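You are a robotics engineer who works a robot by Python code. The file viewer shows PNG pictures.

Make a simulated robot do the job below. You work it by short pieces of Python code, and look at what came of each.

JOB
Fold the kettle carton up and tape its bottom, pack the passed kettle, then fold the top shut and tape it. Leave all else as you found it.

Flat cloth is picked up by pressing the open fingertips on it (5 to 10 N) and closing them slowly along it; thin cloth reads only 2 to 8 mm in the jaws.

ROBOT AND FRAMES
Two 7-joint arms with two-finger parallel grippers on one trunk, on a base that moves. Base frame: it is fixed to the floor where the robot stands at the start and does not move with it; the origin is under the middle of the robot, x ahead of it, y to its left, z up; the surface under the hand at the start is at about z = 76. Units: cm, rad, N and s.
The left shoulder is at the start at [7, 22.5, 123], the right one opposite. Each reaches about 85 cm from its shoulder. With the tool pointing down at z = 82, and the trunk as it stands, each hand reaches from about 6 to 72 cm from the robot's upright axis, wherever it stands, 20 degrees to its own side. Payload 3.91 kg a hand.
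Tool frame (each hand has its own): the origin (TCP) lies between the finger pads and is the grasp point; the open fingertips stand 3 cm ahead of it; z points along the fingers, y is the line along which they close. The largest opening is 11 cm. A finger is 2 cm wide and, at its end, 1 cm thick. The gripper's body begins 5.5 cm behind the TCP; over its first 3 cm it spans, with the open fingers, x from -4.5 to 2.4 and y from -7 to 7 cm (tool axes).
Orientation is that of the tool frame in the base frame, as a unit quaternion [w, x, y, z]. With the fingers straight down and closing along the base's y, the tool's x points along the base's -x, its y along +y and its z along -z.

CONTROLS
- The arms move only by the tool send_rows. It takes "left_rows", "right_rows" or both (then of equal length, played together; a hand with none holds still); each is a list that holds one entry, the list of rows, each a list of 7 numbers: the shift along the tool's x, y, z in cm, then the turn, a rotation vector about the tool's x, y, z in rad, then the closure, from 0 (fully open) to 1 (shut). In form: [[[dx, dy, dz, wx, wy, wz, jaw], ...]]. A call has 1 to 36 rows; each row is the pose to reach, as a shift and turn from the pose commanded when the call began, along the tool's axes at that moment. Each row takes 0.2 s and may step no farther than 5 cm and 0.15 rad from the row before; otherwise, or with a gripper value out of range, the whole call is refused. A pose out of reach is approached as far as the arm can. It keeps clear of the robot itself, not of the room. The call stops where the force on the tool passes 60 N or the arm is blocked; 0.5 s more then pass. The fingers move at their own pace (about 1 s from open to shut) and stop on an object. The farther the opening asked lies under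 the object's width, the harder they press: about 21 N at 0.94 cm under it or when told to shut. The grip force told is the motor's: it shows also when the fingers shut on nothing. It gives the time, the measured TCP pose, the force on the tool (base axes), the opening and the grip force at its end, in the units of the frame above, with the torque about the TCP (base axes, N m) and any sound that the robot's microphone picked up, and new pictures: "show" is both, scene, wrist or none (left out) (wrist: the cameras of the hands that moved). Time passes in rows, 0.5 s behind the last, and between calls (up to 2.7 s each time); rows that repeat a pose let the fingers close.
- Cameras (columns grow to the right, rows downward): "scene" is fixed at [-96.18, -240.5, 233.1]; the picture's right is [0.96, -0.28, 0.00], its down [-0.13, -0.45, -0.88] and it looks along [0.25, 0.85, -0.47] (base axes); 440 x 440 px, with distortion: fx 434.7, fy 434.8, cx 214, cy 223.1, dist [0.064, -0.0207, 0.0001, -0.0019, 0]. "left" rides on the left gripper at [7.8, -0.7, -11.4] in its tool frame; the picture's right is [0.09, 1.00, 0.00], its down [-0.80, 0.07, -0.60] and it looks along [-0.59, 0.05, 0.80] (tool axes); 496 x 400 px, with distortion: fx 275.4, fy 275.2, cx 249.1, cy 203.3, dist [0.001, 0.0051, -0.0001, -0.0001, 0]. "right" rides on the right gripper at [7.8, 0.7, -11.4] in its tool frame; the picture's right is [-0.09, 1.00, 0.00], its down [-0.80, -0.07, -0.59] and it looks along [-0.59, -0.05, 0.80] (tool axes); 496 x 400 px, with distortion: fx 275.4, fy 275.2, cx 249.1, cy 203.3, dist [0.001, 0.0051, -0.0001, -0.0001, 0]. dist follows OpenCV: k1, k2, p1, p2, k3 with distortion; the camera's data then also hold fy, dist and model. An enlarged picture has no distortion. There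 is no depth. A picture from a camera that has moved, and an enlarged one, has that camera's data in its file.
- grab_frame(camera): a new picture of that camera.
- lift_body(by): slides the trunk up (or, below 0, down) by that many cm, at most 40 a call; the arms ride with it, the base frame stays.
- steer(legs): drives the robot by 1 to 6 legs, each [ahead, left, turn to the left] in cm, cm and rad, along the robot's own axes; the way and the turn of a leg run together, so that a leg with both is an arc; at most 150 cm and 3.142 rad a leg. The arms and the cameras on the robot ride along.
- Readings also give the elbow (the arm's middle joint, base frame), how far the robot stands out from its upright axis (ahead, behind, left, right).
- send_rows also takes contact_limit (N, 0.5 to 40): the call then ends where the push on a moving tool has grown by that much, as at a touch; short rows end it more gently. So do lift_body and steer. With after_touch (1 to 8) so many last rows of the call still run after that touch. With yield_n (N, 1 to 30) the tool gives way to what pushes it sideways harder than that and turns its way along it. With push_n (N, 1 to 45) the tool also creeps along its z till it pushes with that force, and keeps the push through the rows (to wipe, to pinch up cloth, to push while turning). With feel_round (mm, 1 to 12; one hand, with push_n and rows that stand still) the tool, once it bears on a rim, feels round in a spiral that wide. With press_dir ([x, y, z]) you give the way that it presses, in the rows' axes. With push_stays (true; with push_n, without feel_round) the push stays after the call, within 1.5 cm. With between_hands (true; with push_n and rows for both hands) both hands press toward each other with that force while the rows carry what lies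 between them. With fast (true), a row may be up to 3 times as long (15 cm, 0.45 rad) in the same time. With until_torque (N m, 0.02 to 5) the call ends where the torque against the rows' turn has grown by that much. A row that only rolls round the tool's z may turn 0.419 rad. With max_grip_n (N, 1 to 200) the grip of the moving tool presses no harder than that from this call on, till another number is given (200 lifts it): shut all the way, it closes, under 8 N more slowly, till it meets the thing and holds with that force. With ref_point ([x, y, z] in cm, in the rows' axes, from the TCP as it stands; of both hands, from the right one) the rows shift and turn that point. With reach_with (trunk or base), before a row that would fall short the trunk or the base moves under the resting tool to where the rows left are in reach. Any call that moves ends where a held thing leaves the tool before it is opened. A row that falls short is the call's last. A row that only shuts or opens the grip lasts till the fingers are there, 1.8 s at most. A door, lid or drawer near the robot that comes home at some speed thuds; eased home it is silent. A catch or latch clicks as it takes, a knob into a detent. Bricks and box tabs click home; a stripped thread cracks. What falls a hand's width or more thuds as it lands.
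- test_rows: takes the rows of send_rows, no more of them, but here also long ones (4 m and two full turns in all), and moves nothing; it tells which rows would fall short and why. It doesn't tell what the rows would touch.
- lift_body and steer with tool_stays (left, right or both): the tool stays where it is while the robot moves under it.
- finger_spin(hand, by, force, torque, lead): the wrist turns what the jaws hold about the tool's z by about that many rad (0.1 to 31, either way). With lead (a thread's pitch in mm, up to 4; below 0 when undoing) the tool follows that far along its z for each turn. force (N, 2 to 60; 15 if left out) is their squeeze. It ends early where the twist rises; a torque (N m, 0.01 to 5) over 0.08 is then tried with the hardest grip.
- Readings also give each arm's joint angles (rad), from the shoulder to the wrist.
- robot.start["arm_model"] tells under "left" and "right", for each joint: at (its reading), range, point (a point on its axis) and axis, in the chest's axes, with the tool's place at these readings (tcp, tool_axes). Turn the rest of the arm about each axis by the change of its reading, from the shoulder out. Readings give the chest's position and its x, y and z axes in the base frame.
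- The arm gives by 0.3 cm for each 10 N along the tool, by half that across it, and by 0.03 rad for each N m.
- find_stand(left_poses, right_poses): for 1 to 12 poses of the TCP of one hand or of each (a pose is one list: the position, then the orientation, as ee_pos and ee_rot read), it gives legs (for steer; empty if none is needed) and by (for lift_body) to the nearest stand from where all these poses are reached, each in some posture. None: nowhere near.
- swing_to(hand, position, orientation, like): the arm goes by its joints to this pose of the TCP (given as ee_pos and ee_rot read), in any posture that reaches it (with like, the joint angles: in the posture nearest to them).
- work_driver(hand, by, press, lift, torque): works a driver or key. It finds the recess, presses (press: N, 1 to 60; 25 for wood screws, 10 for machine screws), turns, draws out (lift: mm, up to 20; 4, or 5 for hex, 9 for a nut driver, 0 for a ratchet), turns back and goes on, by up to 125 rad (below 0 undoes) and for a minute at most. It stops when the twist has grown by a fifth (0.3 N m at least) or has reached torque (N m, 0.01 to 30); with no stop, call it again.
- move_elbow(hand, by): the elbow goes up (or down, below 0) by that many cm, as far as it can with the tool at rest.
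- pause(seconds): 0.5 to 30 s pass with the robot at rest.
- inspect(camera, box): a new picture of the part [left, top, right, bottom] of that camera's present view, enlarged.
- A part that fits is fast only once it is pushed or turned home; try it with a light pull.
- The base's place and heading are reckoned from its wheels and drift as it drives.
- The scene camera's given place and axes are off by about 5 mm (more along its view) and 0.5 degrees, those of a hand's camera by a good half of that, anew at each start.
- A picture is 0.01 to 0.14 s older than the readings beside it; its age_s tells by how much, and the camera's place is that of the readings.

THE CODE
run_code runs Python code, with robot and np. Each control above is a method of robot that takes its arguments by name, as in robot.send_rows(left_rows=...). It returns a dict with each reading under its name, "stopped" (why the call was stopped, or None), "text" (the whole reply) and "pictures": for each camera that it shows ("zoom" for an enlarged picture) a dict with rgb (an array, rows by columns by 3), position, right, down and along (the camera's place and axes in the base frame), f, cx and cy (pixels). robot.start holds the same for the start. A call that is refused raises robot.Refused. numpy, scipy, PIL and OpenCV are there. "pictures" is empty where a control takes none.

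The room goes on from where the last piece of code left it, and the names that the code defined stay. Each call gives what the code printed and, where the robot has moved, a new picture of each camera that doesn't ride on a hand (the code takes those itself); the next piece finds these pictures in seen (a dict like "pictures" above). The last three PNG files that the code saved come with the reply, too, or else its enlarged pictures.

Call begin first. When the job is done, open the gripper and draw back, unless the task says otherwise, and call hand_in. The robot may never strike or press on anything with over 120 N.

Request:
begin()

```text
The code runs in /workdir/runs/start0.
t: 0.0
left_ee_pos: [37.27, 4.6, 101.55]
left_ee_rot: [-0.001, -0.001, 1.0, 0.001]
left_ft_force: [0.1, 0.2, 0.3]
left_torque: [-0.03, -0.02, 0.0]
left_finger_gap: 11.01
left_gripper_force: 0.1
left_joint angles: [2.175, 0.361, -2.002, 2.105, -1.114, 0.382, -3.002]
left_elbow: [31.2, 31.43, 138.6]
right_ee_pos: [42.2, -37.22, 97.1]
right_ee_rot: [0.001, 0.0, 1.0, 0.002]
right_ft_force: [0.0, -0.3, -1.5]
right_torque: [0.03, 0.02, -0.01]
right_finger_gap: 11.0
right_gripper_force: 0.1
right_joint angles: [-0.506, 2.269, 0.148, 1.991, -0.901, 0.365, 2.358]
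right_elbow: [18.01, -45.27, 138.97]
trunk travel left (down, up): [-72.5, 21.5]
robot x, y, heading: [-0.07, -0.25, -0.003]
stands out: [47.4, 26.5, 38.1, 53.4]
chest position: [0.41, -0.14, 122.98]
chest axes: [[1.0, 0.0, -0.0036], [0.0, 1.0, 0.0013], [0.0036, -0.0013, 1.0]]
at 0 s; pictures: scene
```

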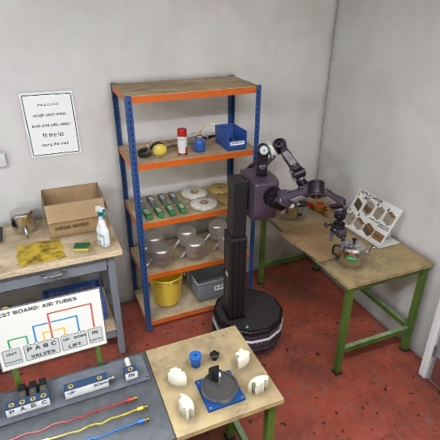

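```python
from PIL import Image
import json
print({k:v for k,v in robot.start.items() if k not in('pictures','text')})
def save(p,name,scale=1):
    im=Image.fromarray(p['rgb'])
    if scale!=1: im=im.resize((int(im.width*scale),int(im.height*scale)),Image.LANCZOS)
    im.save(name)
r=robot.inspect(camera='scene',box=[260,160,440,340]); save(r['pictures']['zoom'],'a.png')
print(r['pictures']['zoom']['rgb'].shape)
r=robot.grab_frame(camera='left'); save(r['pictures']['left'],'b.png',2)
print({k:v for k,v in r['pictures']['left'].items() if k!='rgb'})
r=robot.grab_frame(camera='right'); save(r['pictures']['right'],'c.png',2)
```

```text
{'stopped': None, 't': 0.0, 'left_ee_pos': [37.27, 4.6, 101.55], 'left_ee_rot': [-0.001, -0.001, 1.0, 0.001], 'left_ft_force': [0.1, 0.2, 0.3], 'left_torque': [-0.03, -0.02, 0.0], 'left_finger_gap': 11.01, 'left_gripper_force': 0.1, 'left_joint angles': [2.175, 0.361, -2.002, 2.105, -1.114, 0.382, -3.002], 'left_elbow': [31.2, 31.43, 138.6], 'right_ee_pos': [42.2, -37.22, 97.1], 'right_ee_rot': [0.001, 0.0, 1.0, 0.002], 'right_ft_force': [0.0, -0.3, -1.5], 'right_torque': [0.03, 0.02, -0.01], 'right_finger_gap': 11.0, 'right_gripper_force': 0.1, 'right_joint angles': [-0.506, 2.269, 0.148, 1.991, -0.901, 0.365, 2.358], 'right_elbow': [18.01, -45.27, 138.97], 'trunk travel left (down, up)': [-72.5, 21.5], 'robot x, y, heading': [-0.07, -0.25, -0.003], 'stands out': [47.4, 26.5, 38.1, 53.4], 'chest position': [0.41, -0.14, 122.98], 'chest axes': [[1.0, 0.0, -0.0036], [0.0, 1.0, 0.0013], [0.0036, -0.0013, 1.0]], 'arm_model': {'left': {'at': [2.17503, 0.36093, -2.00224, 2.10539, -1.11265, 0.3817, -3.00162], 'range': [[-1.15192, 2.96706], [-0.40143, 2.56563], [-2.56563, 2.56563], [0.03491, 2.51327], [-1.46608, 1.46608], [-2.00713, 2.00713], [-3.00197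, 3.00197]], 'point': [[6.55, 15.66, 0.02], [6.55, 22.66, 0.01], [13.46, 25.85, 4.82], [30.59, 31.58, 15.71], [33.59, 5.34, 4.82], [36.4, 4.94, -2.12], [36.44, 4.93, -7.62]], 'axis': [[0.0, -1.0, 0.0013], [-0.5712, 0.0011, 0.8208], [-0.768, -0.3538, -0.5339], [0.3976, 0.3902, -0.8305], [-0.9166, 0.1287, -0.3784], [0.1392, 0.9903, -0.0006], [-0.0063, 0.0015, 1.0]], 'slides': [False, False, False, False, False, False, False], 'tcp': [36.52, 4.91, -21.12], 'tool_axes': [[-1.0, -0.0002, -0.0063], [-0.0002, 1.0, -0.0015], [0.0063, -0.0015, -1.0]]}, 'right': {'at': [-0.50684, 2.26963, 0.1487, 1.99107, -0.90059, 0.36495, 2.35794], 'range': [[-1.15192, 2.96706], [-0.40143, 2.56563], [-2.56563, 2.56563], [0.03491, 2.51327], [-1.46608, 1.46608], [-2.00713, 2.00713], [-3.00197, 3.00197]], 'point': [[6.55, -15.34, 0.06], [6.55, -22.34, 0.07], [9.34, -29.22, 5.15], [17.7, -45.09, 16.25], [39.38, -35.05, 0.59], [41.32, -36.94, -6.41], [41.36, -36.94, -11.91]], 'axis': [[0.0, -1.0, 0.0013], [-0.8761, 0.0006, 0.4822], [0.3102, -0.7649, 0.5646], [0.2353, 0.6372, 0.7339], [0.6591, -0.6596, 0.3613], [0.706, 0.7082, 0.0051], [0.007, 0.0002, -1.0]], 'slides': [False, False, False, False, False, False, False], 'tcp': [41.45, -36.94, -25.41], 'tool_axes': [[-1.0, 0.0003, -0.007], [0.0003, 1.0, 0.0002], [0.007, 0.0002, -1.0]]}}}
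(440, 440, 3)
{'position': array([ 29.39,   3.81, 112.92]), 'right': array([-0.0894,  0.996 , -0.    ]), 'down': array([0.8008, 0.072 , 0.5946]), 'along': array([ 0.5922,  0.0531, -0.804 ]), 'f': 275.4, 'cx': 249.1, 'cy': 203.3, 'fy': 275.2, 'dist': array([ 0.001 ,  0.0051, -0.0001, -0.0001,  0.    ]), 'model': 'radial', 'age_s': 0.013}
at 0 s; pictures: a.png, b.png, c.png
```

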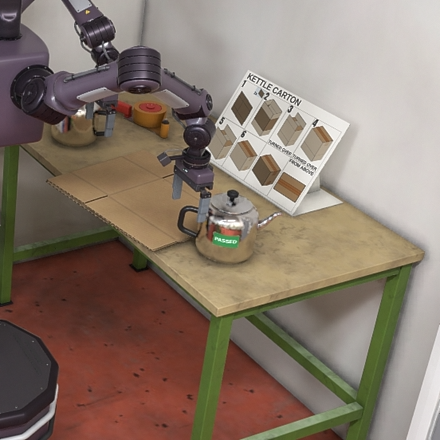

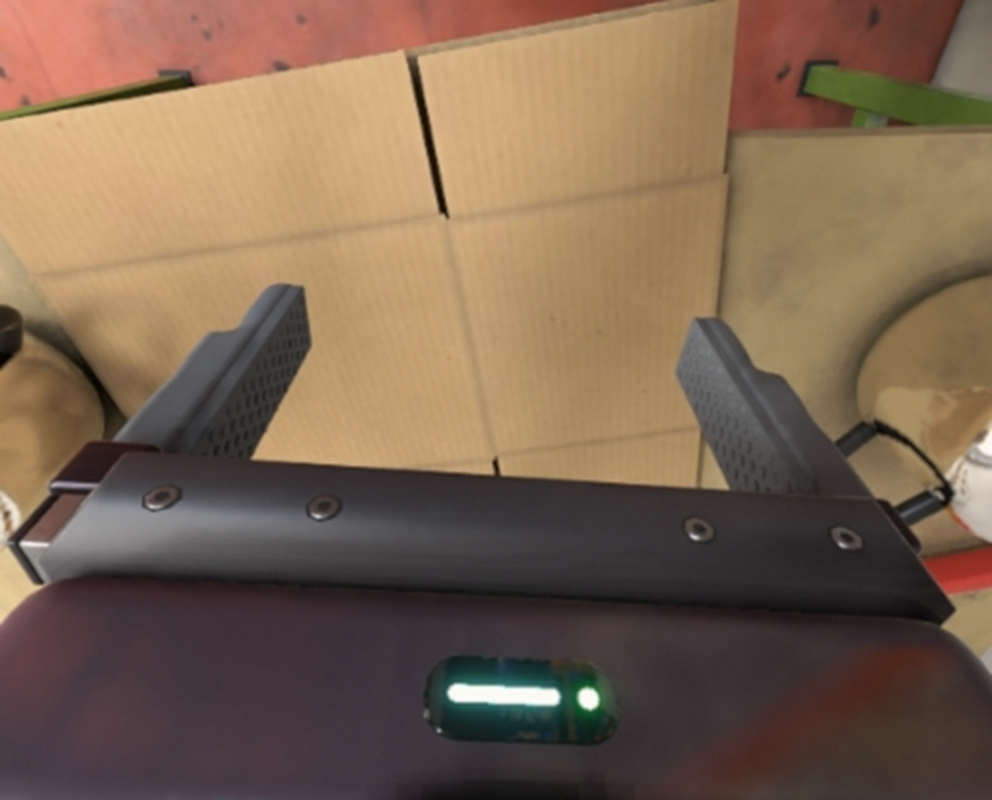

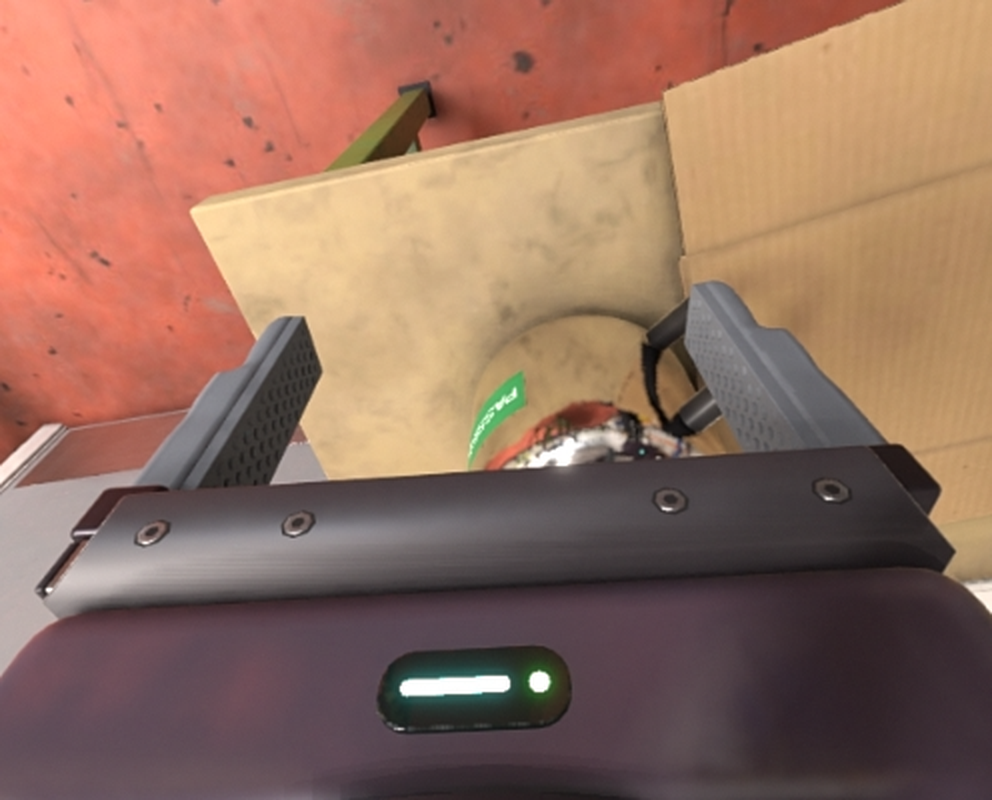

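```python
r=robot.inspect(camera='scene',box=[340,182,410,252]); save(r['pictures']['zoom'],'a.png',2)
r=robot.inspect(camera='scene',box=[270,180,345,255]); save(r['pictures']['zoom'],'b.png',2)
r=robot.inspect(camera='scene',box=[20,85,90,165]); save(r['pictures']['zoom'],'c.png',1)
```

```text
at 0 s; pictures: a.png, b.png, c.png
```

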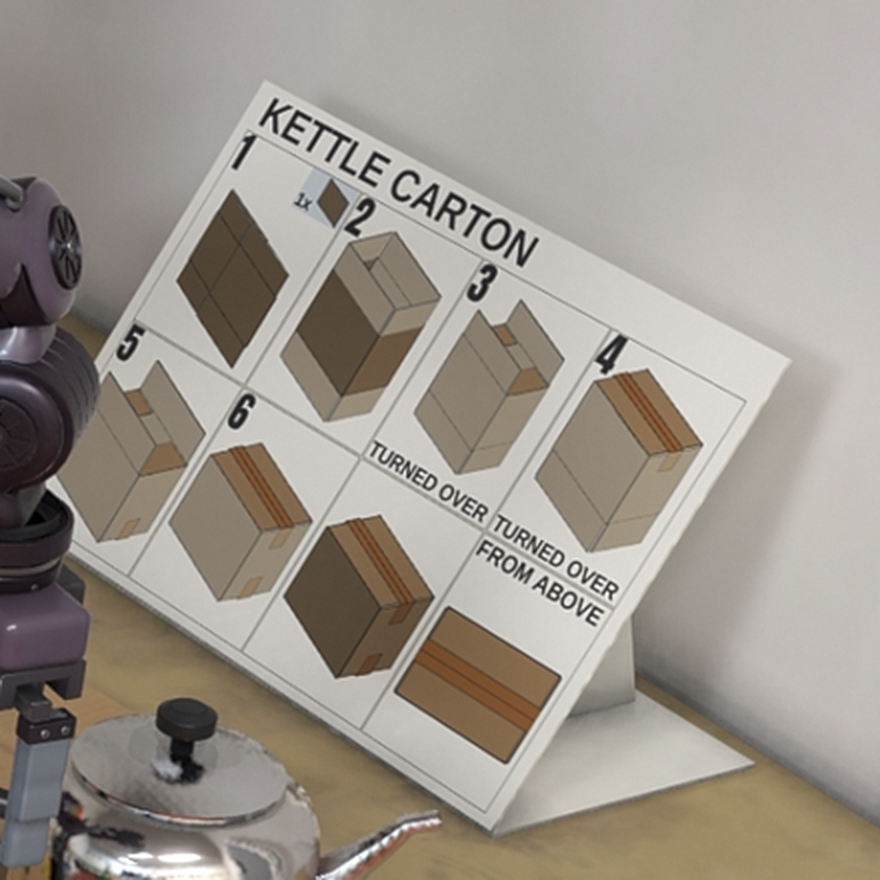

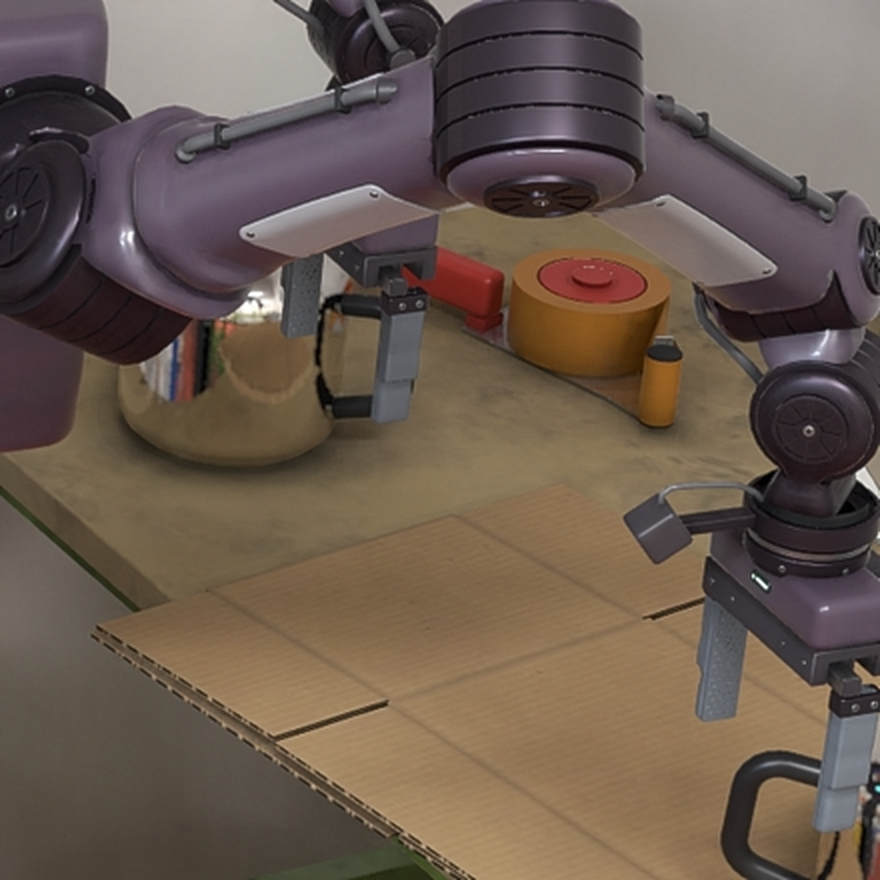

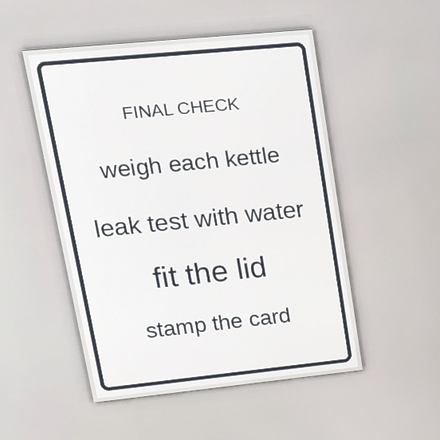

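```python
from scipy.spatial.transform import Rotation as Rot
import cv2
from PIL import ImageDraw
np.set_printoptions(precision=2,suppress=True,linewidth=150)
S={'last':robot.start,'jaw':{'left':0.0,'right':0.0}}
def q2R(q): return Rot.from_quat([q[1],q[2],q[3],q[0]]).as_matrix()
def R2q(R):
    q=Rot.from_matrix(R).as_quat(); return [float(q[3]),float(q[0]),float(q[1]),float(q[2])]
def upd(r):
    if 'left_ee_pos' in r: S['last']=r
    return r
def pose(h):
    r=S['last']; return np.array(r[h+'_ee_pos'],float),q2R(r[h+'_ee_rot'])
def unit(v):
    v=np.array(v,float); return v/np.linalg.norm(v)
def RZY(z,y):
    z=unit(z); y=np.array(y,float); y=unit(y-z*(y@z)); return np.column_stack([np.cross(y,z),y,z])
def RZX(z,x):
    z=unit(z); x=np.array(x,float); x=unit(x-z*(x@z)); return np.column_stack([x,np.cross(z,x),z])
def rot(axis,deg): return Rot.from_rotvec(unit(axis)*np.radians(deg)).as_matrix()
DOWN=RZY([0,0,-1],[0,1,0])
def st(r=None,hs=('left','right')):
    r=r or S['last']
    for h in hs:
        R=q2R(r[h+'_ee_rot'])
        print(h[0],'p',r[h+'_ee_pos'],'z',R[:,2],'y',R[:,1],'F',r[h+'_ft_force'],'T',r[h+'_torque'],'gap',r[h+'_finger_gap'],'g',r[h+'_gripper_force'])
    if r.get('stopped'): print('  STOPPED:',r['stopped'])
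    extra=[l for l in r['text'].split('\n') if not any(l.startswith(k) for k in('t:','left_','right_','trunk travel','robot x','stands out','chest '))]
    if extra: print('  ',' | '.join(extra))
def joints():
    r=S['last']
    for h in('left','right'): print(h,r[h+'_joint angles'],'elbow',r[h+'_elbow'])
    print('base',r['robot x, y, heading'],'chest',r['chest position'],'out',r['stands out'],'t',r['t'])
def interp(p0,R0,p1,R1,n):
    rv=Rot.from_matrix(R0.T@R1).as_rotvec()
    return [(p0+(p1-p0)*i/n,R0@Rot.from_rotvec(rv*i/n).as_matrix()) for i in range(1,n+1)]
def nsteps(p0,R0,p1,R1,step,astep):
    return max(1,int(np.ceil(np.linalg.norm(p1-p0)/step-1e-6)),int(np.ceil(np.linalg.norm(Rot.from_matrix(R0.T@R1).as_rotvec())/astep-1e-6)))
def torows(p0,R0,poses,jaw):
    js=jaw if hasattr(jaw,'__len__') else [jaw]*len(poses)
    return [[float(v) for v in list(R0.T@(p-p0))+list(Rot.from_matrix(R0.T@R).as_rotvec())+[j]] for (p,R),j in zip(poses,js)]
def play(paths,jaws=None,**kw):
    # paths: {hand:[(p,R),...]} absolute poses, equal length
    n=len(next(iter(paths.values()))); i=0; jaws=jaws or {}
    while i<n:
        m=min(36,n-i)
        a={}
        for h,P in paths.items():
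            if jaws.get(h) is not None: S['jaw'][h]=jaws[h]
            p0,R0=pose(h); a[h+'_rows']=[torows(p0,R0,P[i:i+m],S['jaw'][h])]
        r=upd(robot.send_rows(**a,**kw))
        if r['stopped']: break
        i+=m
    return r
def plan(h,wps,step=3.5,astep=0.11):
    p0,R0=pose(h); P=[]
    for p1,R1 in wps:
        p1=p0 if p1 is None else np.array(p1,float); R1=R0 if R1 is None else R1
        P+=interp(p0,R0,p1,R1,nsteps(p0,R0,p1,R1,step,astep)); p0,R0=p1,R1
    return P
def go(h,p=None,R=None,jaw=None,step=3.5,astep=0.11,quiet=False,**kw):
    r=play({h:plan(h,[(p,R)],step,astep)},{h:jaw},**kw)
    if not quiet or r['stopped']: st(r,(h,))
    return r
def via(h,wps,jaw=None,step=3.5,astep=0.11,quiet=False,**kw):
    r=play({h:plan(h,wps,step,astep)},{h:jaw},**kw)
    if not quiet or r['stopped']: st(r,(h,))
    return r
def rel(h,d,**kw): return go(h,pose(h)[0]+np.array(d,float),None,**kw)
def go2(pl,Rl,pr,Rr,jl=None,jr=None,step=3.5,astep=0.11,**kw):
    a,A=pose('left'); b,B=pose('right')
    pl=a if pl is None else np.array(pl,float); pr=b if pr is None else np.array(pr,float)
    Rl=A if Rl is None else Rl; Rr=B if Rr is None else Rr
    n=max(nsteps(a,A,pl,Rl,step,astep),nsteps(b,B,pr,Rr,step,astep))
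    r=play({'left':interp(a,A,pl,Rl,n),'right':interp(b,B,pr,Rr,n)},{'left':jl,'right':jr},**kw); st(r); return r
def grip(h,jaw,n=2,**kw):
    S['jaw'][h]=jaw
    r=upd(robot.send_rows(**{h+'_rows':[[[0,0,0,0,0,0,float(jaw)]]*n]},**kw)); st(r,(h,)); return r
def gap2jaw(g): return float(np.clip(1-g/11.0,0,1))
def test(h,wps,step=4.5,astep=0.14):
    p0,R0=pose(h); P=[(np.array(p,float),R) for p,R in wps]
    r=robot.test_rows(**{h+'_rows':[torows(p0,R0,P,S['jaw'][h])]}); print(r['text']); return r
def swing(h,p,R,like=None):
    kw={} if like is None else {'like':list(like)}
    r=upd(robot.swing_to(hand=h,position=[float(v) for v in p],orientation=R2q(R),**kw)); st(r,(h,)); return r
PIC={}
def shot(cam,name=None,scale=2,key=None):
    p=robot.grab_frame(camera=cam)['pictures'][cam]; PIC[key or cam]=p
    if name: save(p,name,scale)
    return p
def zoom(cam,box,name=None,scale=2,key=None):
    p=robot.inspect(camera=cam,box=[int(b) for b in box])['pictures']['zoom']; PIC[key or 'zoom']=p
    if name: save(p,name,scale)
    return p
def ray(p,u,v,s=1):
    u=(u+0.5)/s-0.5; v=(v+0.5)/s-0.5
    K=np.array([[p['f'],0,p['cx']],[0,p.get('fy',p['f']),p['cy']],[0,0,1]])
    d=np.array(p.get('dist',np.zeros(5)),float) if p.get('dist') is not None else np.zeros(5)
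    x,y=cv2.undistortPoints(np.array([[[u,v]]],float),K,d)[0,0]
    return np.array(p['position'],float),unit(np.array(p['right'])*x+np.array(p['down'])*y+np.array(p['along']))
def onz(p,u,v,z,s=2):
    o,d=ray(p,u,v,s); return o+d*(z-o[2])/d[2]
def onplane(p,u,v,q,n,s=2):
    o,d=ray(p,u,v,s); n=np.array(n,float); return o+d*((np.array(q)-o)@n)/(d@n)
def tri(*obs):
    A=np.zeros((3,3)); b=np.zeros(3); L=[]
    for p,u,v,s in obs:
        o,d=ray(p,u,v,s); M=np.eye(3)-np.outer(d,d); A+=M; b+=M@o; L.append((o,M))
    X=np.linalg.solve(A,b); return X,max(np.linalg.norm(M@(X-o)) for o,M in L)
def proj(p,X,s=2):
    X=np.atleast_2d(np.array(X,float))-np.array(p['position'])
    C=np.column_stack([X@p['right'],X@p['down'],X@p['along']])
    K=np.array([[p['f'],0,p['cx']],[0,p.get('fy',p['f']),p['cy']],[0,0,1]])
    d=np.array(p.get('dist',np.zeros(5)),float) if p.get('dist') is not None else np.zeros(5)
    uv=cv2.projectPoints(C,np.zeros(3),np.zeros(3),K,d)[0][:,0]
    return (uv+0.5)*s-0.5
def ortho(p,z,x0,x1,y0,y1,name,ppc=10):
    # top view: x up, y left
    xs=np.arange(x1,x0,-1/ppc); ys=np.arange(y1,y0,-1/ppc)
    Y,X=np.meshgrid(ys,xs); P=np.column_stack([X.ravel(),Y.ravel(),np.full(X.size,z)])
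    uv=proj(p,P,1).reshape(X.shape+(2,)).astype(np.float32)
    im=Image.fromarray(cv2.remap(p['rgb'],uv[...,0],uv[...,1],cv2.INTER_CUBIC)); d=ImageDraw.Draw(im)
    for x in range(int(np.ceil(x0/10))*10,int(x1)+1,10):
        d.line([(0,(x1-x)*ppc),(im.width,(x1-x)*ppc)],fill=(0,255,255),width=1); d.text((2,(x1-x)*ppc),'x%d'%x,fill=(0,0,255))
    for y in range(int(np.ceil(y0/10))*10,int(y1)+1,10):
        d.line([((y1-y)*ppc,0),((y1-y)*ppc,im.height)],fill=(0,255,255),width=1); d.text(((y1-y)*ppc+2,2),'y%d'%y,fill=(0,0,255))
    im.save(name)
r=upd(robot.lift_body(by=15)); st()
go2([42,25,120],rot([0,1,0],-15)@DOWN,[42,-25,120],rot([0,1,0],-15)@DOWN)
joints()
shot('left','a.png',key='L1');shot('right','b.png',key='R1')
```

```text
l p [37.4, 4.65, 116.58] z [-0.  0. -1.] y [-0.  1.  0.] F [0.1, 0.3, 0.0] T [0.01, 0.01, -0.01] gap 11.01 g 0.0
r p [42.23, -37.35, 112.12] z [ 0.  0. -1.] y [0. 1. 0.] F [0.0, -1.2, 0.3] T [-0.02, 0.01, 0.0] gap 11.0 g 0.0
l p [38.81, 12.72, 118.06] z [ 0.1   0.   -0.99] y [0. 1. 0.] F [-0.9, 0.4, 0.1] T [-0.01, -0.02, -0.02] gap 11.01 g 0.1
r p [41.83, -31.79, 115.65] z [ 0.11  0.   -0.99] y [-0.  1.  0.] F [0.2, -0.1, 0.3] T [-0.01, -0.01, -0.02] gap 11.0 g 0.1
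   left hand out of reach, approached as far as the arm can: row 3 (row 3: joint 3, 7 at its end (1 is at the shoulder); short by 0.8 cm and 0.0 rad) | left joints allow a turn about the tool's z of: [0.0, -6.109] | right joints allow a turn about the tool's z of: [0.524, -5.585]
left [2.683, 0.311, -2.546, 2.29, -0.602, 0.421, -3.011] elbow [21.31, 30.56, 163.01]
right [-0.394, 2.269, 0.236, 2.166, -0.922, 0.293, 2.531] elbow [16.2, -45.49, 155.41]
base [-0.07, -0.25, -0.003] chest [0.31, -0.17, 137.93] out [45.6, 26.5, 37.7, 53.4] t 4.3
at 4 s; pictures: scene, a.png, b.png
```

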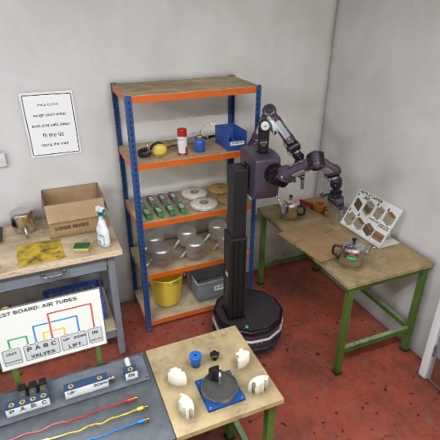

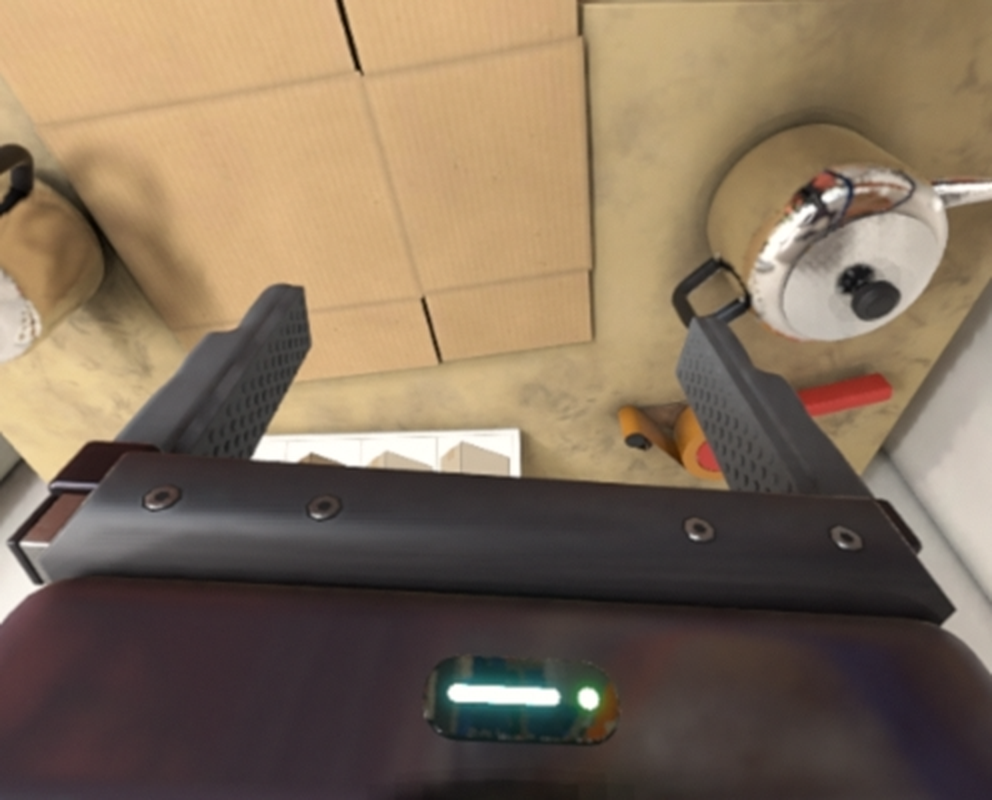

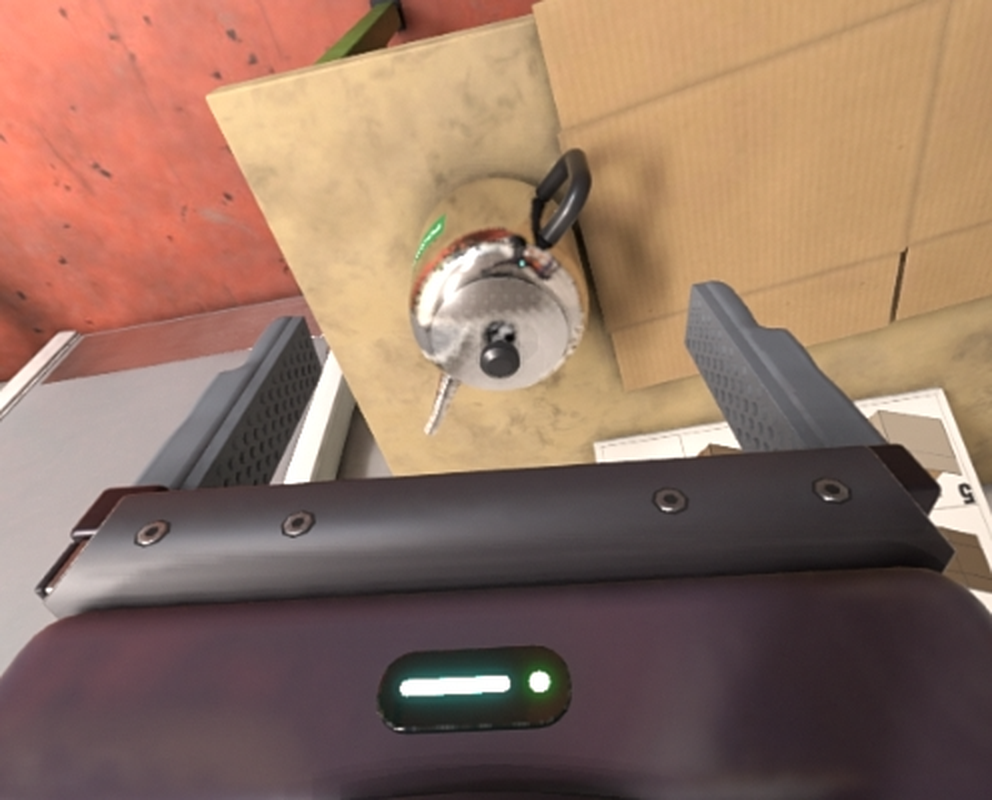

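```python
from scipy.optimize import least_squares
AM=robot.start['arm_model']
def fk(h,q,chest=None,full=False):
    m=AM[h]; R=np.eye(3); t=np.zeros(3); pts=[]
    for i in range(7):
        a=np.array(m['axis'][i]); a=a/np.linalg.norm(a); c=np.array(m['point'][i])
        pts.append(R@c+t)
        Ri=Rot.from_rotvec(a*(q[i]-m['at'][i])).as_matrix()
        t=R@(c-Ri@c)+t; R=R@Ri
    p=R@np.array(m['tcp'])+t; Rt=R@np.array(m['tool_axes']).T
    if chest is None: chest=(np.array(S['last']['chest position']),np.array(S['last']['chest axes']).T)
    c,C=chest
    if full: return C@p+c,C@Rt,[C@x+c for x in pts]
    return C@p+c,C@Rt
for h in('left','right'):
    p,R,pts=fk(h,S['last'][h+'_joint angles'],full=True); print(p,pose(h)[0],np.abs(R-pose(h)[1]).max(),pts[3],S['last'][h+'_elbow'])
def ik(h,p,R,q0,chest=None,w=0.02):
    rg=np.array(AM[h]['range']); lo=rg[:,0]+0.02; hi=rg[:,1]-0.02; mid=rg.mean(1); half=(rg[:,1]-rg[:,0])/2
    def f(q):
        pp,RR=fk(h,q,chest)
        return np.r_[(pp-p),30*Rot.from_matrix(R.T@RR).as_rotvec(),w*10*((q-mid)/half)**3]
    s=least_squares(f,np.clip(q0,lo+1e-3,hi-1e-3),bounds=(lo,hi),max_nfev=60)
    e=np.linalg.norm(s.fun[:6]); return s.x,e
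def iks(h,p,R,n=14,chest=None,show=True):
    rg=np.array(AM[h]['range']); rng=np.random.default_rng(0); out=[]
    for i in range(n):
        q,e=ik(h,np.array(p,float),R,rng.uniform(rg[:,0],rg[:,1]),chest)
        if e<0.3 and not any(np.abs(q-o[0]).max()<0.3 for o in out):
            out.append((q,np.min(np.minimum(q-rg[:,0],rg[:,1]-q)),fk(h,q,chest,True)[2][3]))
    out.sort(key=lambda o:-o[1])
    if show:
        for q,m,el in out: print(h,q,'margin %.2f'%m,'elbow',el)
    return out
iks('left',[42,25,120],DOWN); iks('right',[42,-25,120],DOWN)
ortho(PIC['L1'],76.5,10,100,-50,70,'a.png',8); ortho(PIC['R1'],76.5,10,100,-75,45,'b.png',8)
```

```text
[ 38.26  12.84 118.19] [ 38.81  12.72 118.06] 0.005066217744435081 [ 21.12  30.62 163.13] [21.31, 30.56, 163.01]
[ 41.31 -31.69 115.92] [ 41.83 -31.79 115.65] 0.0025753466043379747 [ 16.19 -45.18 155.36] [16.2, -45.49, 155.41]
left [-0.59  2.36  0.64  2.08 -1.14  0.48  2.66] margin 0.21 elbow [ 20.44  42.89 155.36]
left [ 2.36  0.91 -2.25  2.06 -1.34  0.4   2.61] margin 0.12 elbow [ 21.6   45.16 151.08]
right [-0.59  2.36  0.64  2.08 -1.14  0.48  2.66] margin 0.21 elbow [ 20.46 -42.89 155.37]
right [ 2.36  0.91 -2.25  2.06 -1.34  0.4   2.61] margin 0.12 elbow [ 21.62 -45.17 151.1 ]
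at 4 s; pictures: a.png, b.png
```

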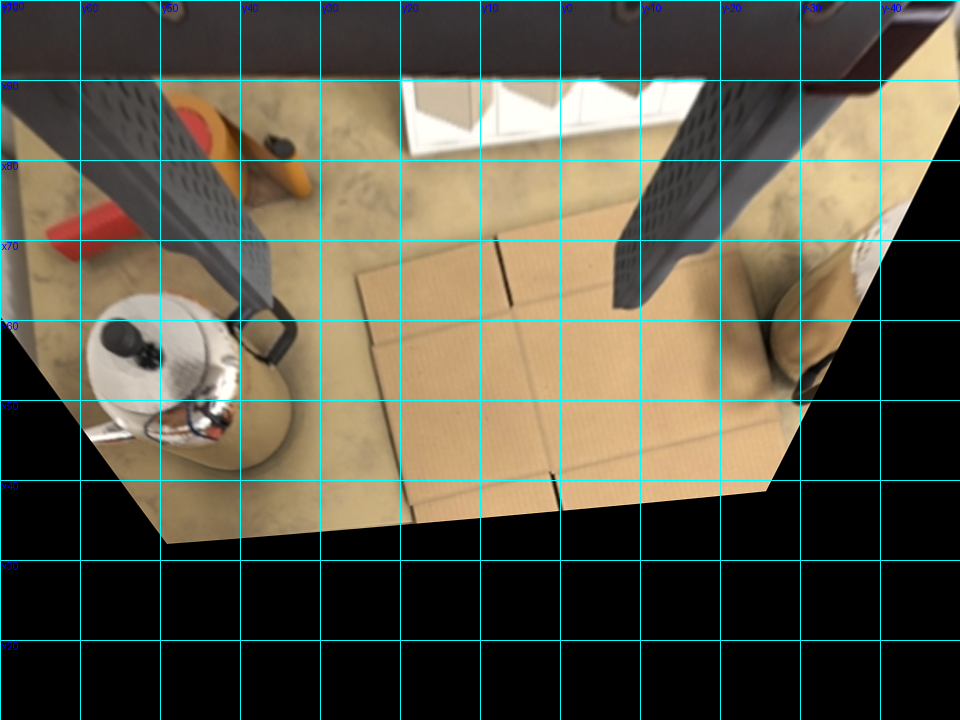

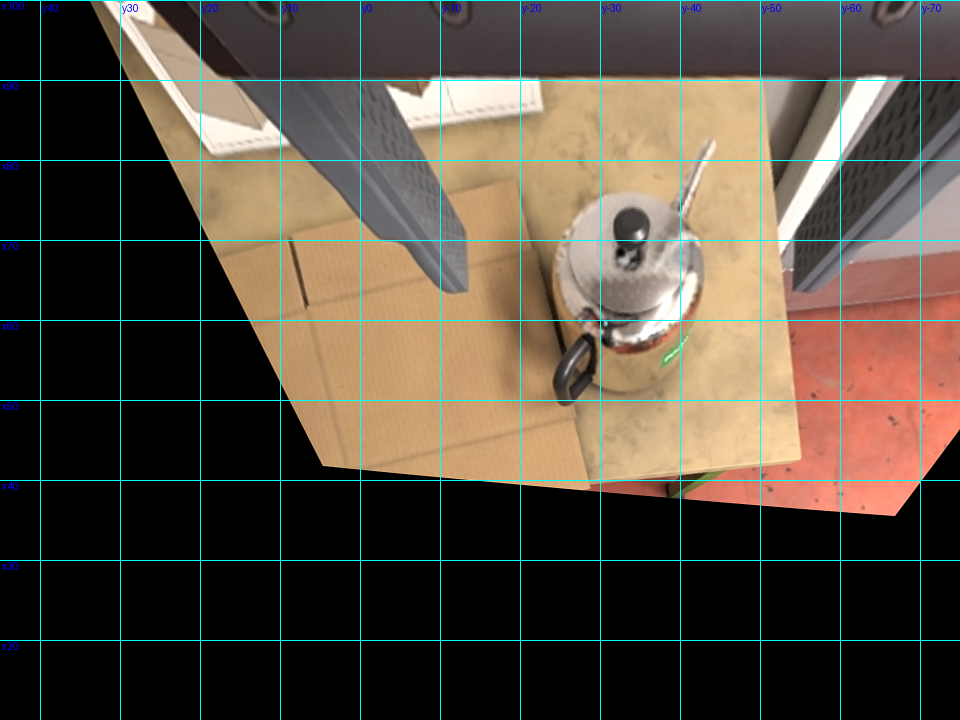

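```python
# camera pointing straight down, camera out in front: tool z tilted forward 36 deg
FWD=RZY([0,0,-1],[0,-1,0])   # tool x = +x base
def camdown(h,campos,yaw=0,tilt=36):
    R=rot([0,0,1],yaw)@rot([0,1,0],-tilt)@FWD
    off=np.array([7.8,-0.7 if h=='left' else 0.7,-11.4])
    return np.array(campos,float)-R@off,R
for h,c in(('left',[58,38,128]),('right',[48,-5,135])):
    p,R=camdown(h,c); print(p,R[:,2]); iks(h,p,R)
```

```text
[ 58.39  37.3  114.19] [ 0.59  0.   -0.81]
left [ 1.37  1.27 -1.39  1.75 -0.98 -0.32 -1.22] margin 0.49 elbow [ 17.37  50.6  136.1 ]
left [-0.75  2.14  0.38  1.8  -0.54 -0.09 -0.89] margin 0.40 elbow [ 19.66  47.35 148.99]
left [ 0.46 -0.    0.27  1.77  0.86 -1.62  2.02] margin 0.38 elbow [ 22.01  22.94 111.97]
left [ 0.89  1.2  -0.79  1.72 -1.12 -0.43 -1.32] margin 0.35 elbow [ 17.25  49.91 131.3 ]
left [ 0.58 -0.13  0.76  1.73 -1.11 -1.64 -2.8 ] margin 0.20 elbow [ 24.59  19.94 113.79]
[ 48.39  -4.3  121.19] [ 0.59  0.   -0.81]
right [ 2.25  0.3  -2.05  2.08 -1.14 -0.18  0.16] margin 0.33 elbow [ 30.21 -29.66 155.49]
right [ 0.41  0.06 -0.57  2.14 -0.18 -1.93 -2.4 ] margin 0.08 elbow [ 20.4  -23.37 111.13]
at 4 s; pictures: none, as the robot has not moved
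```

```python
p,R=camdown('left',[58,38,128]); swing('left',p,R,like=[-0.75,2.14,0.38,1.8,-0.54,-0.09,-0.89])
p,R=camdown('right',[52,-15,135]); 
q,e=ik('right',p,R,np.array([-0.75,2.14,0.38,1.8,-0.54,-0.09,-0.89])); print(q,e)
swing('right',p,R,like=q); joints()
shot('left','a.png',key='L2');shot('right','b.png',key='R2')
```

```text
l p [34.82, -0.53, 117.27] z [-0.08 -0.43 -0.9 ] y [-0.26  0.88 -0.4 ] F [0.4, -0.4, 0.0] T [0.0, 0.05, 0.01] gap 11.01 g 0.0
  STOPPED: stopped (left hand): the arm was blocked; the commanded pose is now the measured one
   the left upper arm leant on something, up to 21 N | stops so far: 1 | stopped (left hand): the arm was blocked; the commanded pose is now the measured one
[-0.87  2.51  0.95  2.09 -1.03 -0.22 -0.19] 0.003747913711589416
r p [52.39, -14.2, 121.17] z [ 0.59  0.   -0.81] y [ 0. -1.  0.] F [-0.2, 0.0, 0.3] T [0.03, 0.0, 0.0] gap 11.0 g 0.1
   stops so far: 1
left [2.232, 0.538, -2.159, 2.231, -0.585, 0.346, -2.71] elbow [28.57, 36.46, 153.09]
right [-0.833, 2.524, 0.925, 2.117, -1.018, -0.213, -0.162] elbow [26.75, -38.42, 154.25]
base [-0.07, -0.25, -0.003] chest [0.49, -0.16, 138.1] out [55.0, 26.5, 43.9, 46.3] t 10.8
at 11 s; pictures: scene, a.png, b.png
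```

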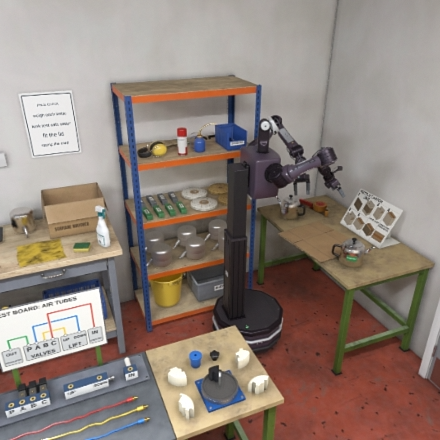

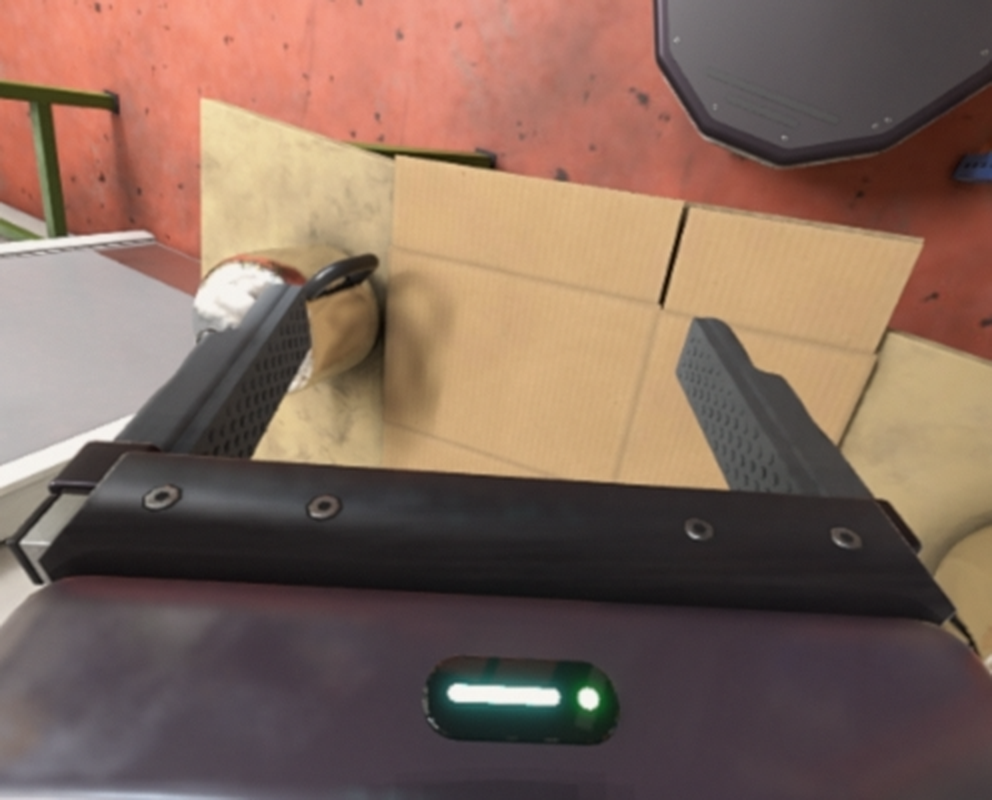

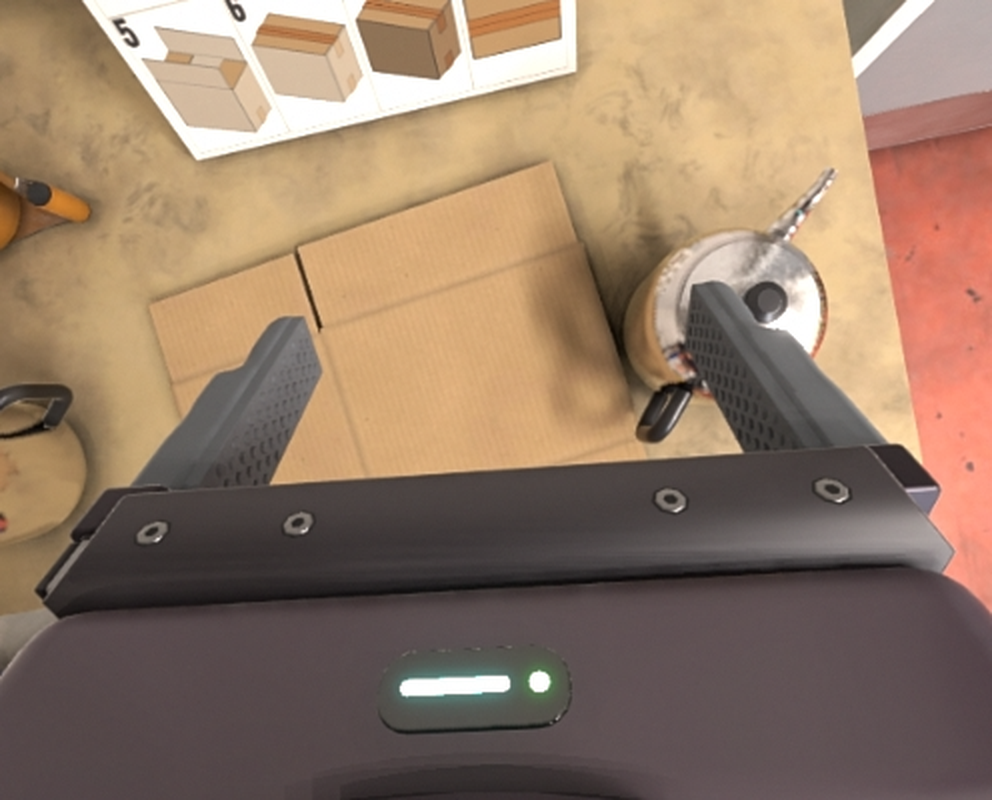

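```python
print('post foot',onz(PIC['L2'],958,172,0))
sc=shot('scene',key='S1')
z=zoom('scene',[205,65,345,205],'a.png',2,key='Z1')
z=zoom('scene',[200,200,340,340],'b.png',2,key='Z2')
print('front-left post foot',onz(sc,150,332,0,1))
print('wall corner/bench', onz(PIC['L1'],882,450,76))
```

```text
post foot [15.64 34.53  0.  ]
front-left post foot [-71.2   23.43   0.  ]
wall corner/bench [80.69 69.21 76.  ]
at 11 s; pictures: a.png, b.png
```

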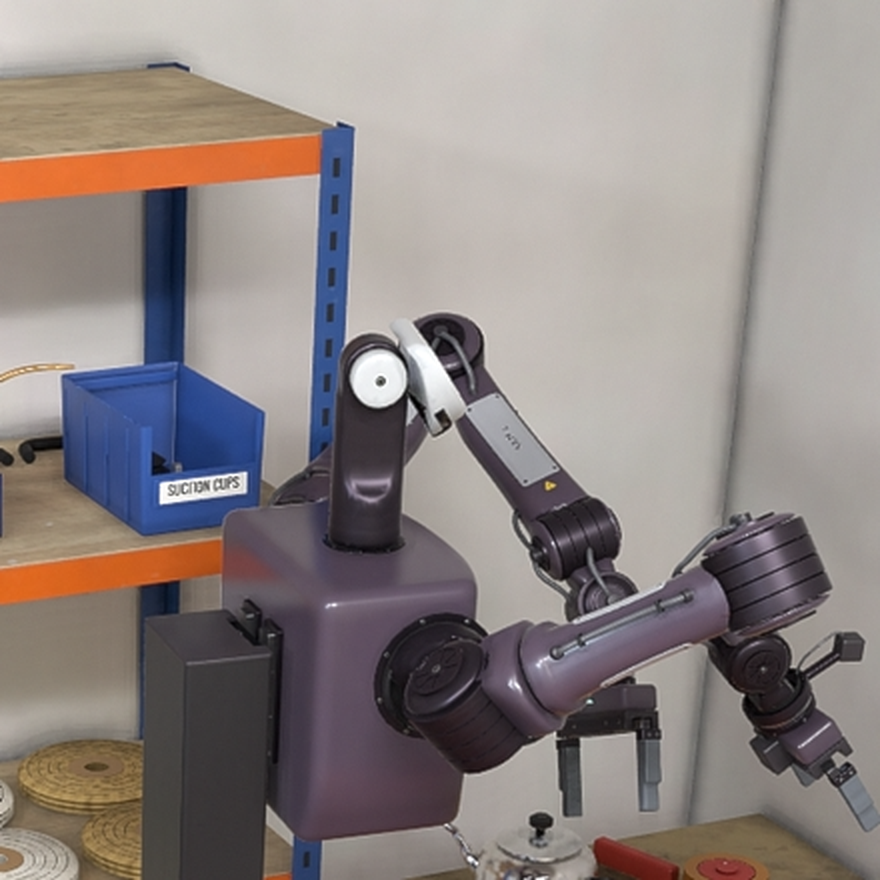

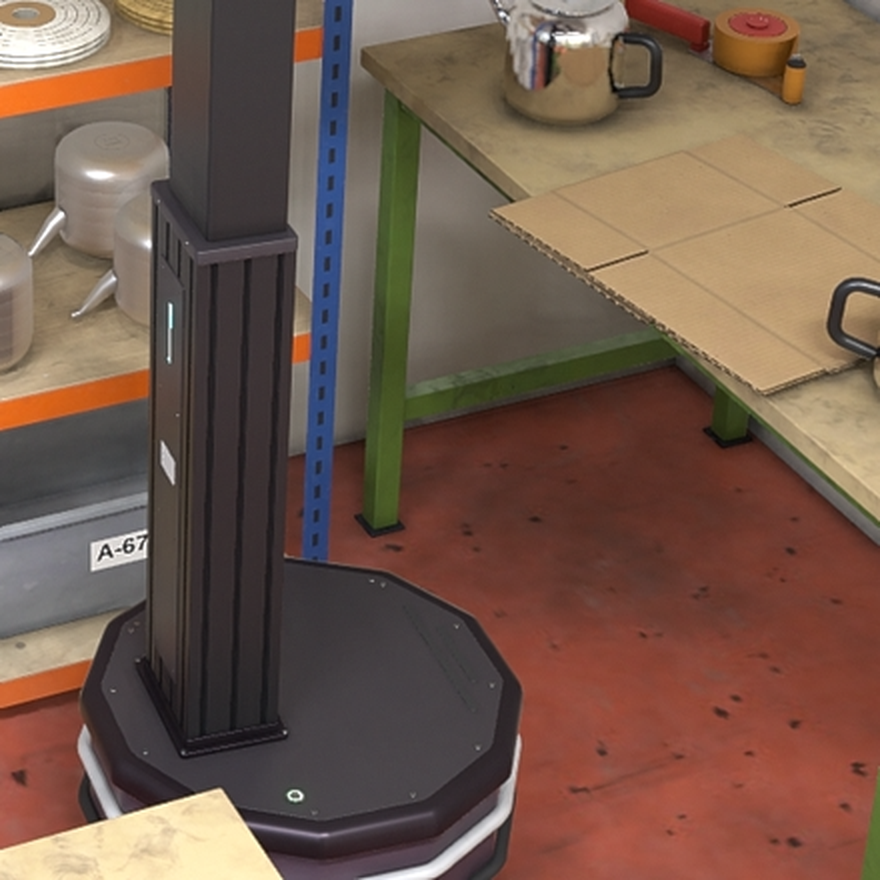

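```python
sc=PIC['S1']
print('fore table',onz(sc,283,400,76,1),onz(sc,235,326,76,1))
print('bench FR',onz(PIC['R1'],207,96,76),onz(PIC['L2'],202,97,76),'front',onz(PIC['L2'],985,358,76),onz(PIC['L1'],585,3,76))
print('bench FL',onz(PIC['Z2'],362,50,76))
print('bench BR',onz(sc,435,262,76,1))
for n,uv in dict(a=(395,155),b=(686,203),c=(922,239),d=(662,303),e=(877,354),f=(393,248)).items(): print(n,onz(PIC['L2'],*uv,76.8))
for n,uv in dict(a=(551,162),b=(297,249),c=(150,303),d=(320,328),e=(582,241),f=(172,383)).items(): print(n,onz(PIC['R2'],*uv,76.8))
r=upd(robot.steer(legs=[[0,-14,0]])); st(); joints()
```

```text
fore table [ -30.28 -121.26   76.  ] [-35.23 -70.79  76.  ]
bench FR [ 42.78 -55.14  76.  ] [ 42.52 -54.87  76.  ] front [33.86 25.55 76.  ] [34.81 18.74 76.  ]
bench FL [28.78 61.09 76.  ]
bench BR [110.52 -47.56  76.  ]
a [ 38.99 -28.92  76.8 ]
b [32.25 -0.85 76.8 ]
c [28.   16.18 76.8 ]
d [40.69  1.39 76.8 ]
e [36.84 18.83 76.8 ]
f [ 47.84 -26.54  76.8 ]
a [ 76.89 -19.3   76.8 ]
b [70.16  8.42 76.8 ]
c [65.7  25.12 76.8 ]
d [61.52  6.57 76.8 ]
e [ 68.39 -21.94  76.8 ]
f [56.83 23.37 76.8 ]
l p [34.78, -15.03, 117.48] z [-0.09 -0.43 -0.9 ] y [-0.25  0.88 -0.4 ] F [0.6, -0.4, -0.3] T [0.02, 0.0, -0.03] gap 11.01 g 0.1
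r p [52.44, -29.07, 121.13] z [ 0.59  0.   -0.81] y [-0. -1. -0.] F [0.8, 0.0, -0.3] T [0.03, -0.02, 0.01] gap 11.0 g 0.1
   stops so far: 1
left [2.229, 0.543, -2.159, 2.232, -0.583, 0.344, -2.714] elbow [28.82, 22.18, 153.39]
right [-0.833, 2.522, 0.923, 2.117, -1.018, -0.213, -0.162] elbow [26.29, -53.08, 154.25]
base [0.22, -14.25, -0.005] chest [0.52, -14.68, 137.95] out [55.0, 26.5, 43.8, 46.6] t 12.8
at 13 s; pictures: scene
```

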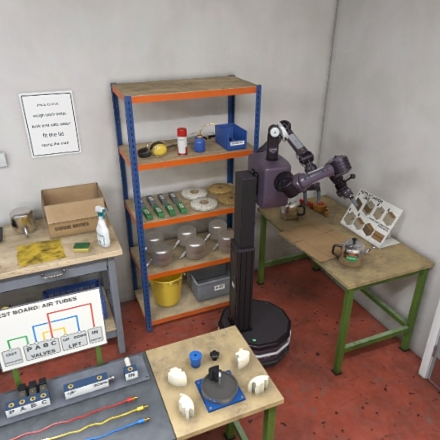

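```python
r=upd(robot.steer(legs=[[12,0,0.118]])); st(); joints()
go('left',[52,5,120],rot([0,0,1],45)@DOWN); joints()
go('left',[56,12,120],rot([0,0,1],130)@DOWN); joints()
```

```text
l p [47.11, -10.11, 117.2] z [-0.03 -0.44 -0.9 ] y [-0.36  0.84 -0.4 ] F [-0.9, 0.0, 0.9] T [0.0, 0.0, 0.01] gap 11.01 g 0.1
r p [66.19, -21.91, 121.18] z [ 0.58  0.07 -0.81] y [ 0.12 -0.99  0.  ] F [0.5, 0.0, -1.1] T [0.01, -0.02, 0.01] gap 11.0 g 0.1
   stops so far: 1
left [2.229, 0.543, -2.161, 2.232, -0.583, 0.344, -2.714] elbow [36.58, 25.94, 153.49]
right [-0.833, 2.522, 0.923, 2.119, -1.018, -0.213, -0.162] elbow [43.17, -49.0, 154.2]
base [12.22, -13.97, 0.115] chest [13.03, -13.86, 138.01] out [55.1, 26.5, 44.1, 46.3] t 14.8
l p [52.06, 4.86, 120.05] z [-0.01 -0.   -1.  ] y [-0.71  0.71  0.  ] F [0.5, 0.7, 0.5] T [0.02, -0.02, 0.0] gap 11.01 g 0.1
   left joints allow a turn about the tool's z of: [0.524, -5.585] | stops so far: 1
left [2.454, 0.52, -2.316, 2.098, -0.998, 0.531, -2.602] elbow [32.99, 25.17, 157.69]
right [-0.834, 2.522, 0.922, 2.117, -1.016, -0.216, -0.162] elbow [43.49, -49.05, 154.28]
base [12.21, -13.98, 0.115] chest [12.78, -13.78, 138.12] out [55.0, 26.5, 43.8, 46.3] t 17.2
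l p [55.91, 11.93, 119.97] z [ 0.  0. -1.] y [-0.76 -0.65 -0.  ] F [-1.0, 0.9, 0.6] T [-0.01, 0.01, 0.03] gap 11.01 g 0.1
   left joints allow a turn about the tool's z of: [1.571, -4.538] | stops so far: 1
left [2.297, 0.705, -2.222, 1.92, -1.257, 0.445, -1.45] elbow [32.93, 29.52, 153.23]
right [-0.833, 2.522, 0.923, 2.119, -1.016, -0.215, -0.162] elbow [43.05, -48.97, 154.21]
base [12.21, -13.98, 0.115] chest [12.76, -13.89, 137.98] out [55.0, 26.5, 48.6, 46.3] t 20.6
at 21 s; pictures: scene
```

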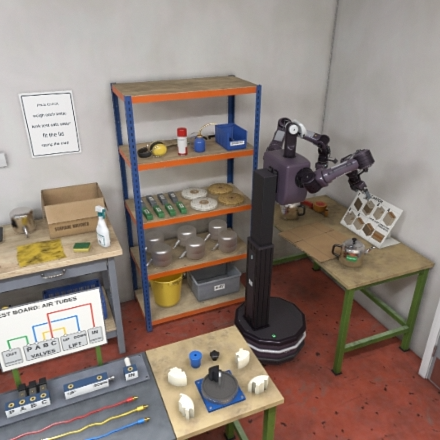

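```python
p,R=camdown('left',[66,36,120],yaw=25,tilt=40)
print(p); test('left',[(p,R)])
go('left',p,R); joints()
shot('left','a.png',key='L3')
zoom('scene',[280,185,335,240],'b.png',2,key='Z3')
```

```text
[ 67.52  35.94 106.25]
every row is in reach
l p [67.66, 36.15, 106.39] z [ 0.58  0.27 -0.76] y [ 0.42 -0.91 -0.  ] F [0.9, -0.7, 0.1] T [0.01, 0.0, -0.02] gap 11.01 g 0.0
   left joints allow a turn about the tool's z of: [2.269, -4.189] | stops so far: 1
left [1.761, 1.159, -2.166, 1.618, -0.611, -0.417, -0.906] elbow [26.87, 37.51, 139.11]
right [-0.824, 2.519, 0.927, 2.119, -1.021, -0.206, -0.162] elbow [42.98, -49.17, 154.04]
base [12.21, -13.98, 0.115] chest [12.92, -13.62, 137.78] out [65.3, 26.5, 56.6, 46.2] t 24.0
at 24 s; pictures: scene, a.png, b.png
```

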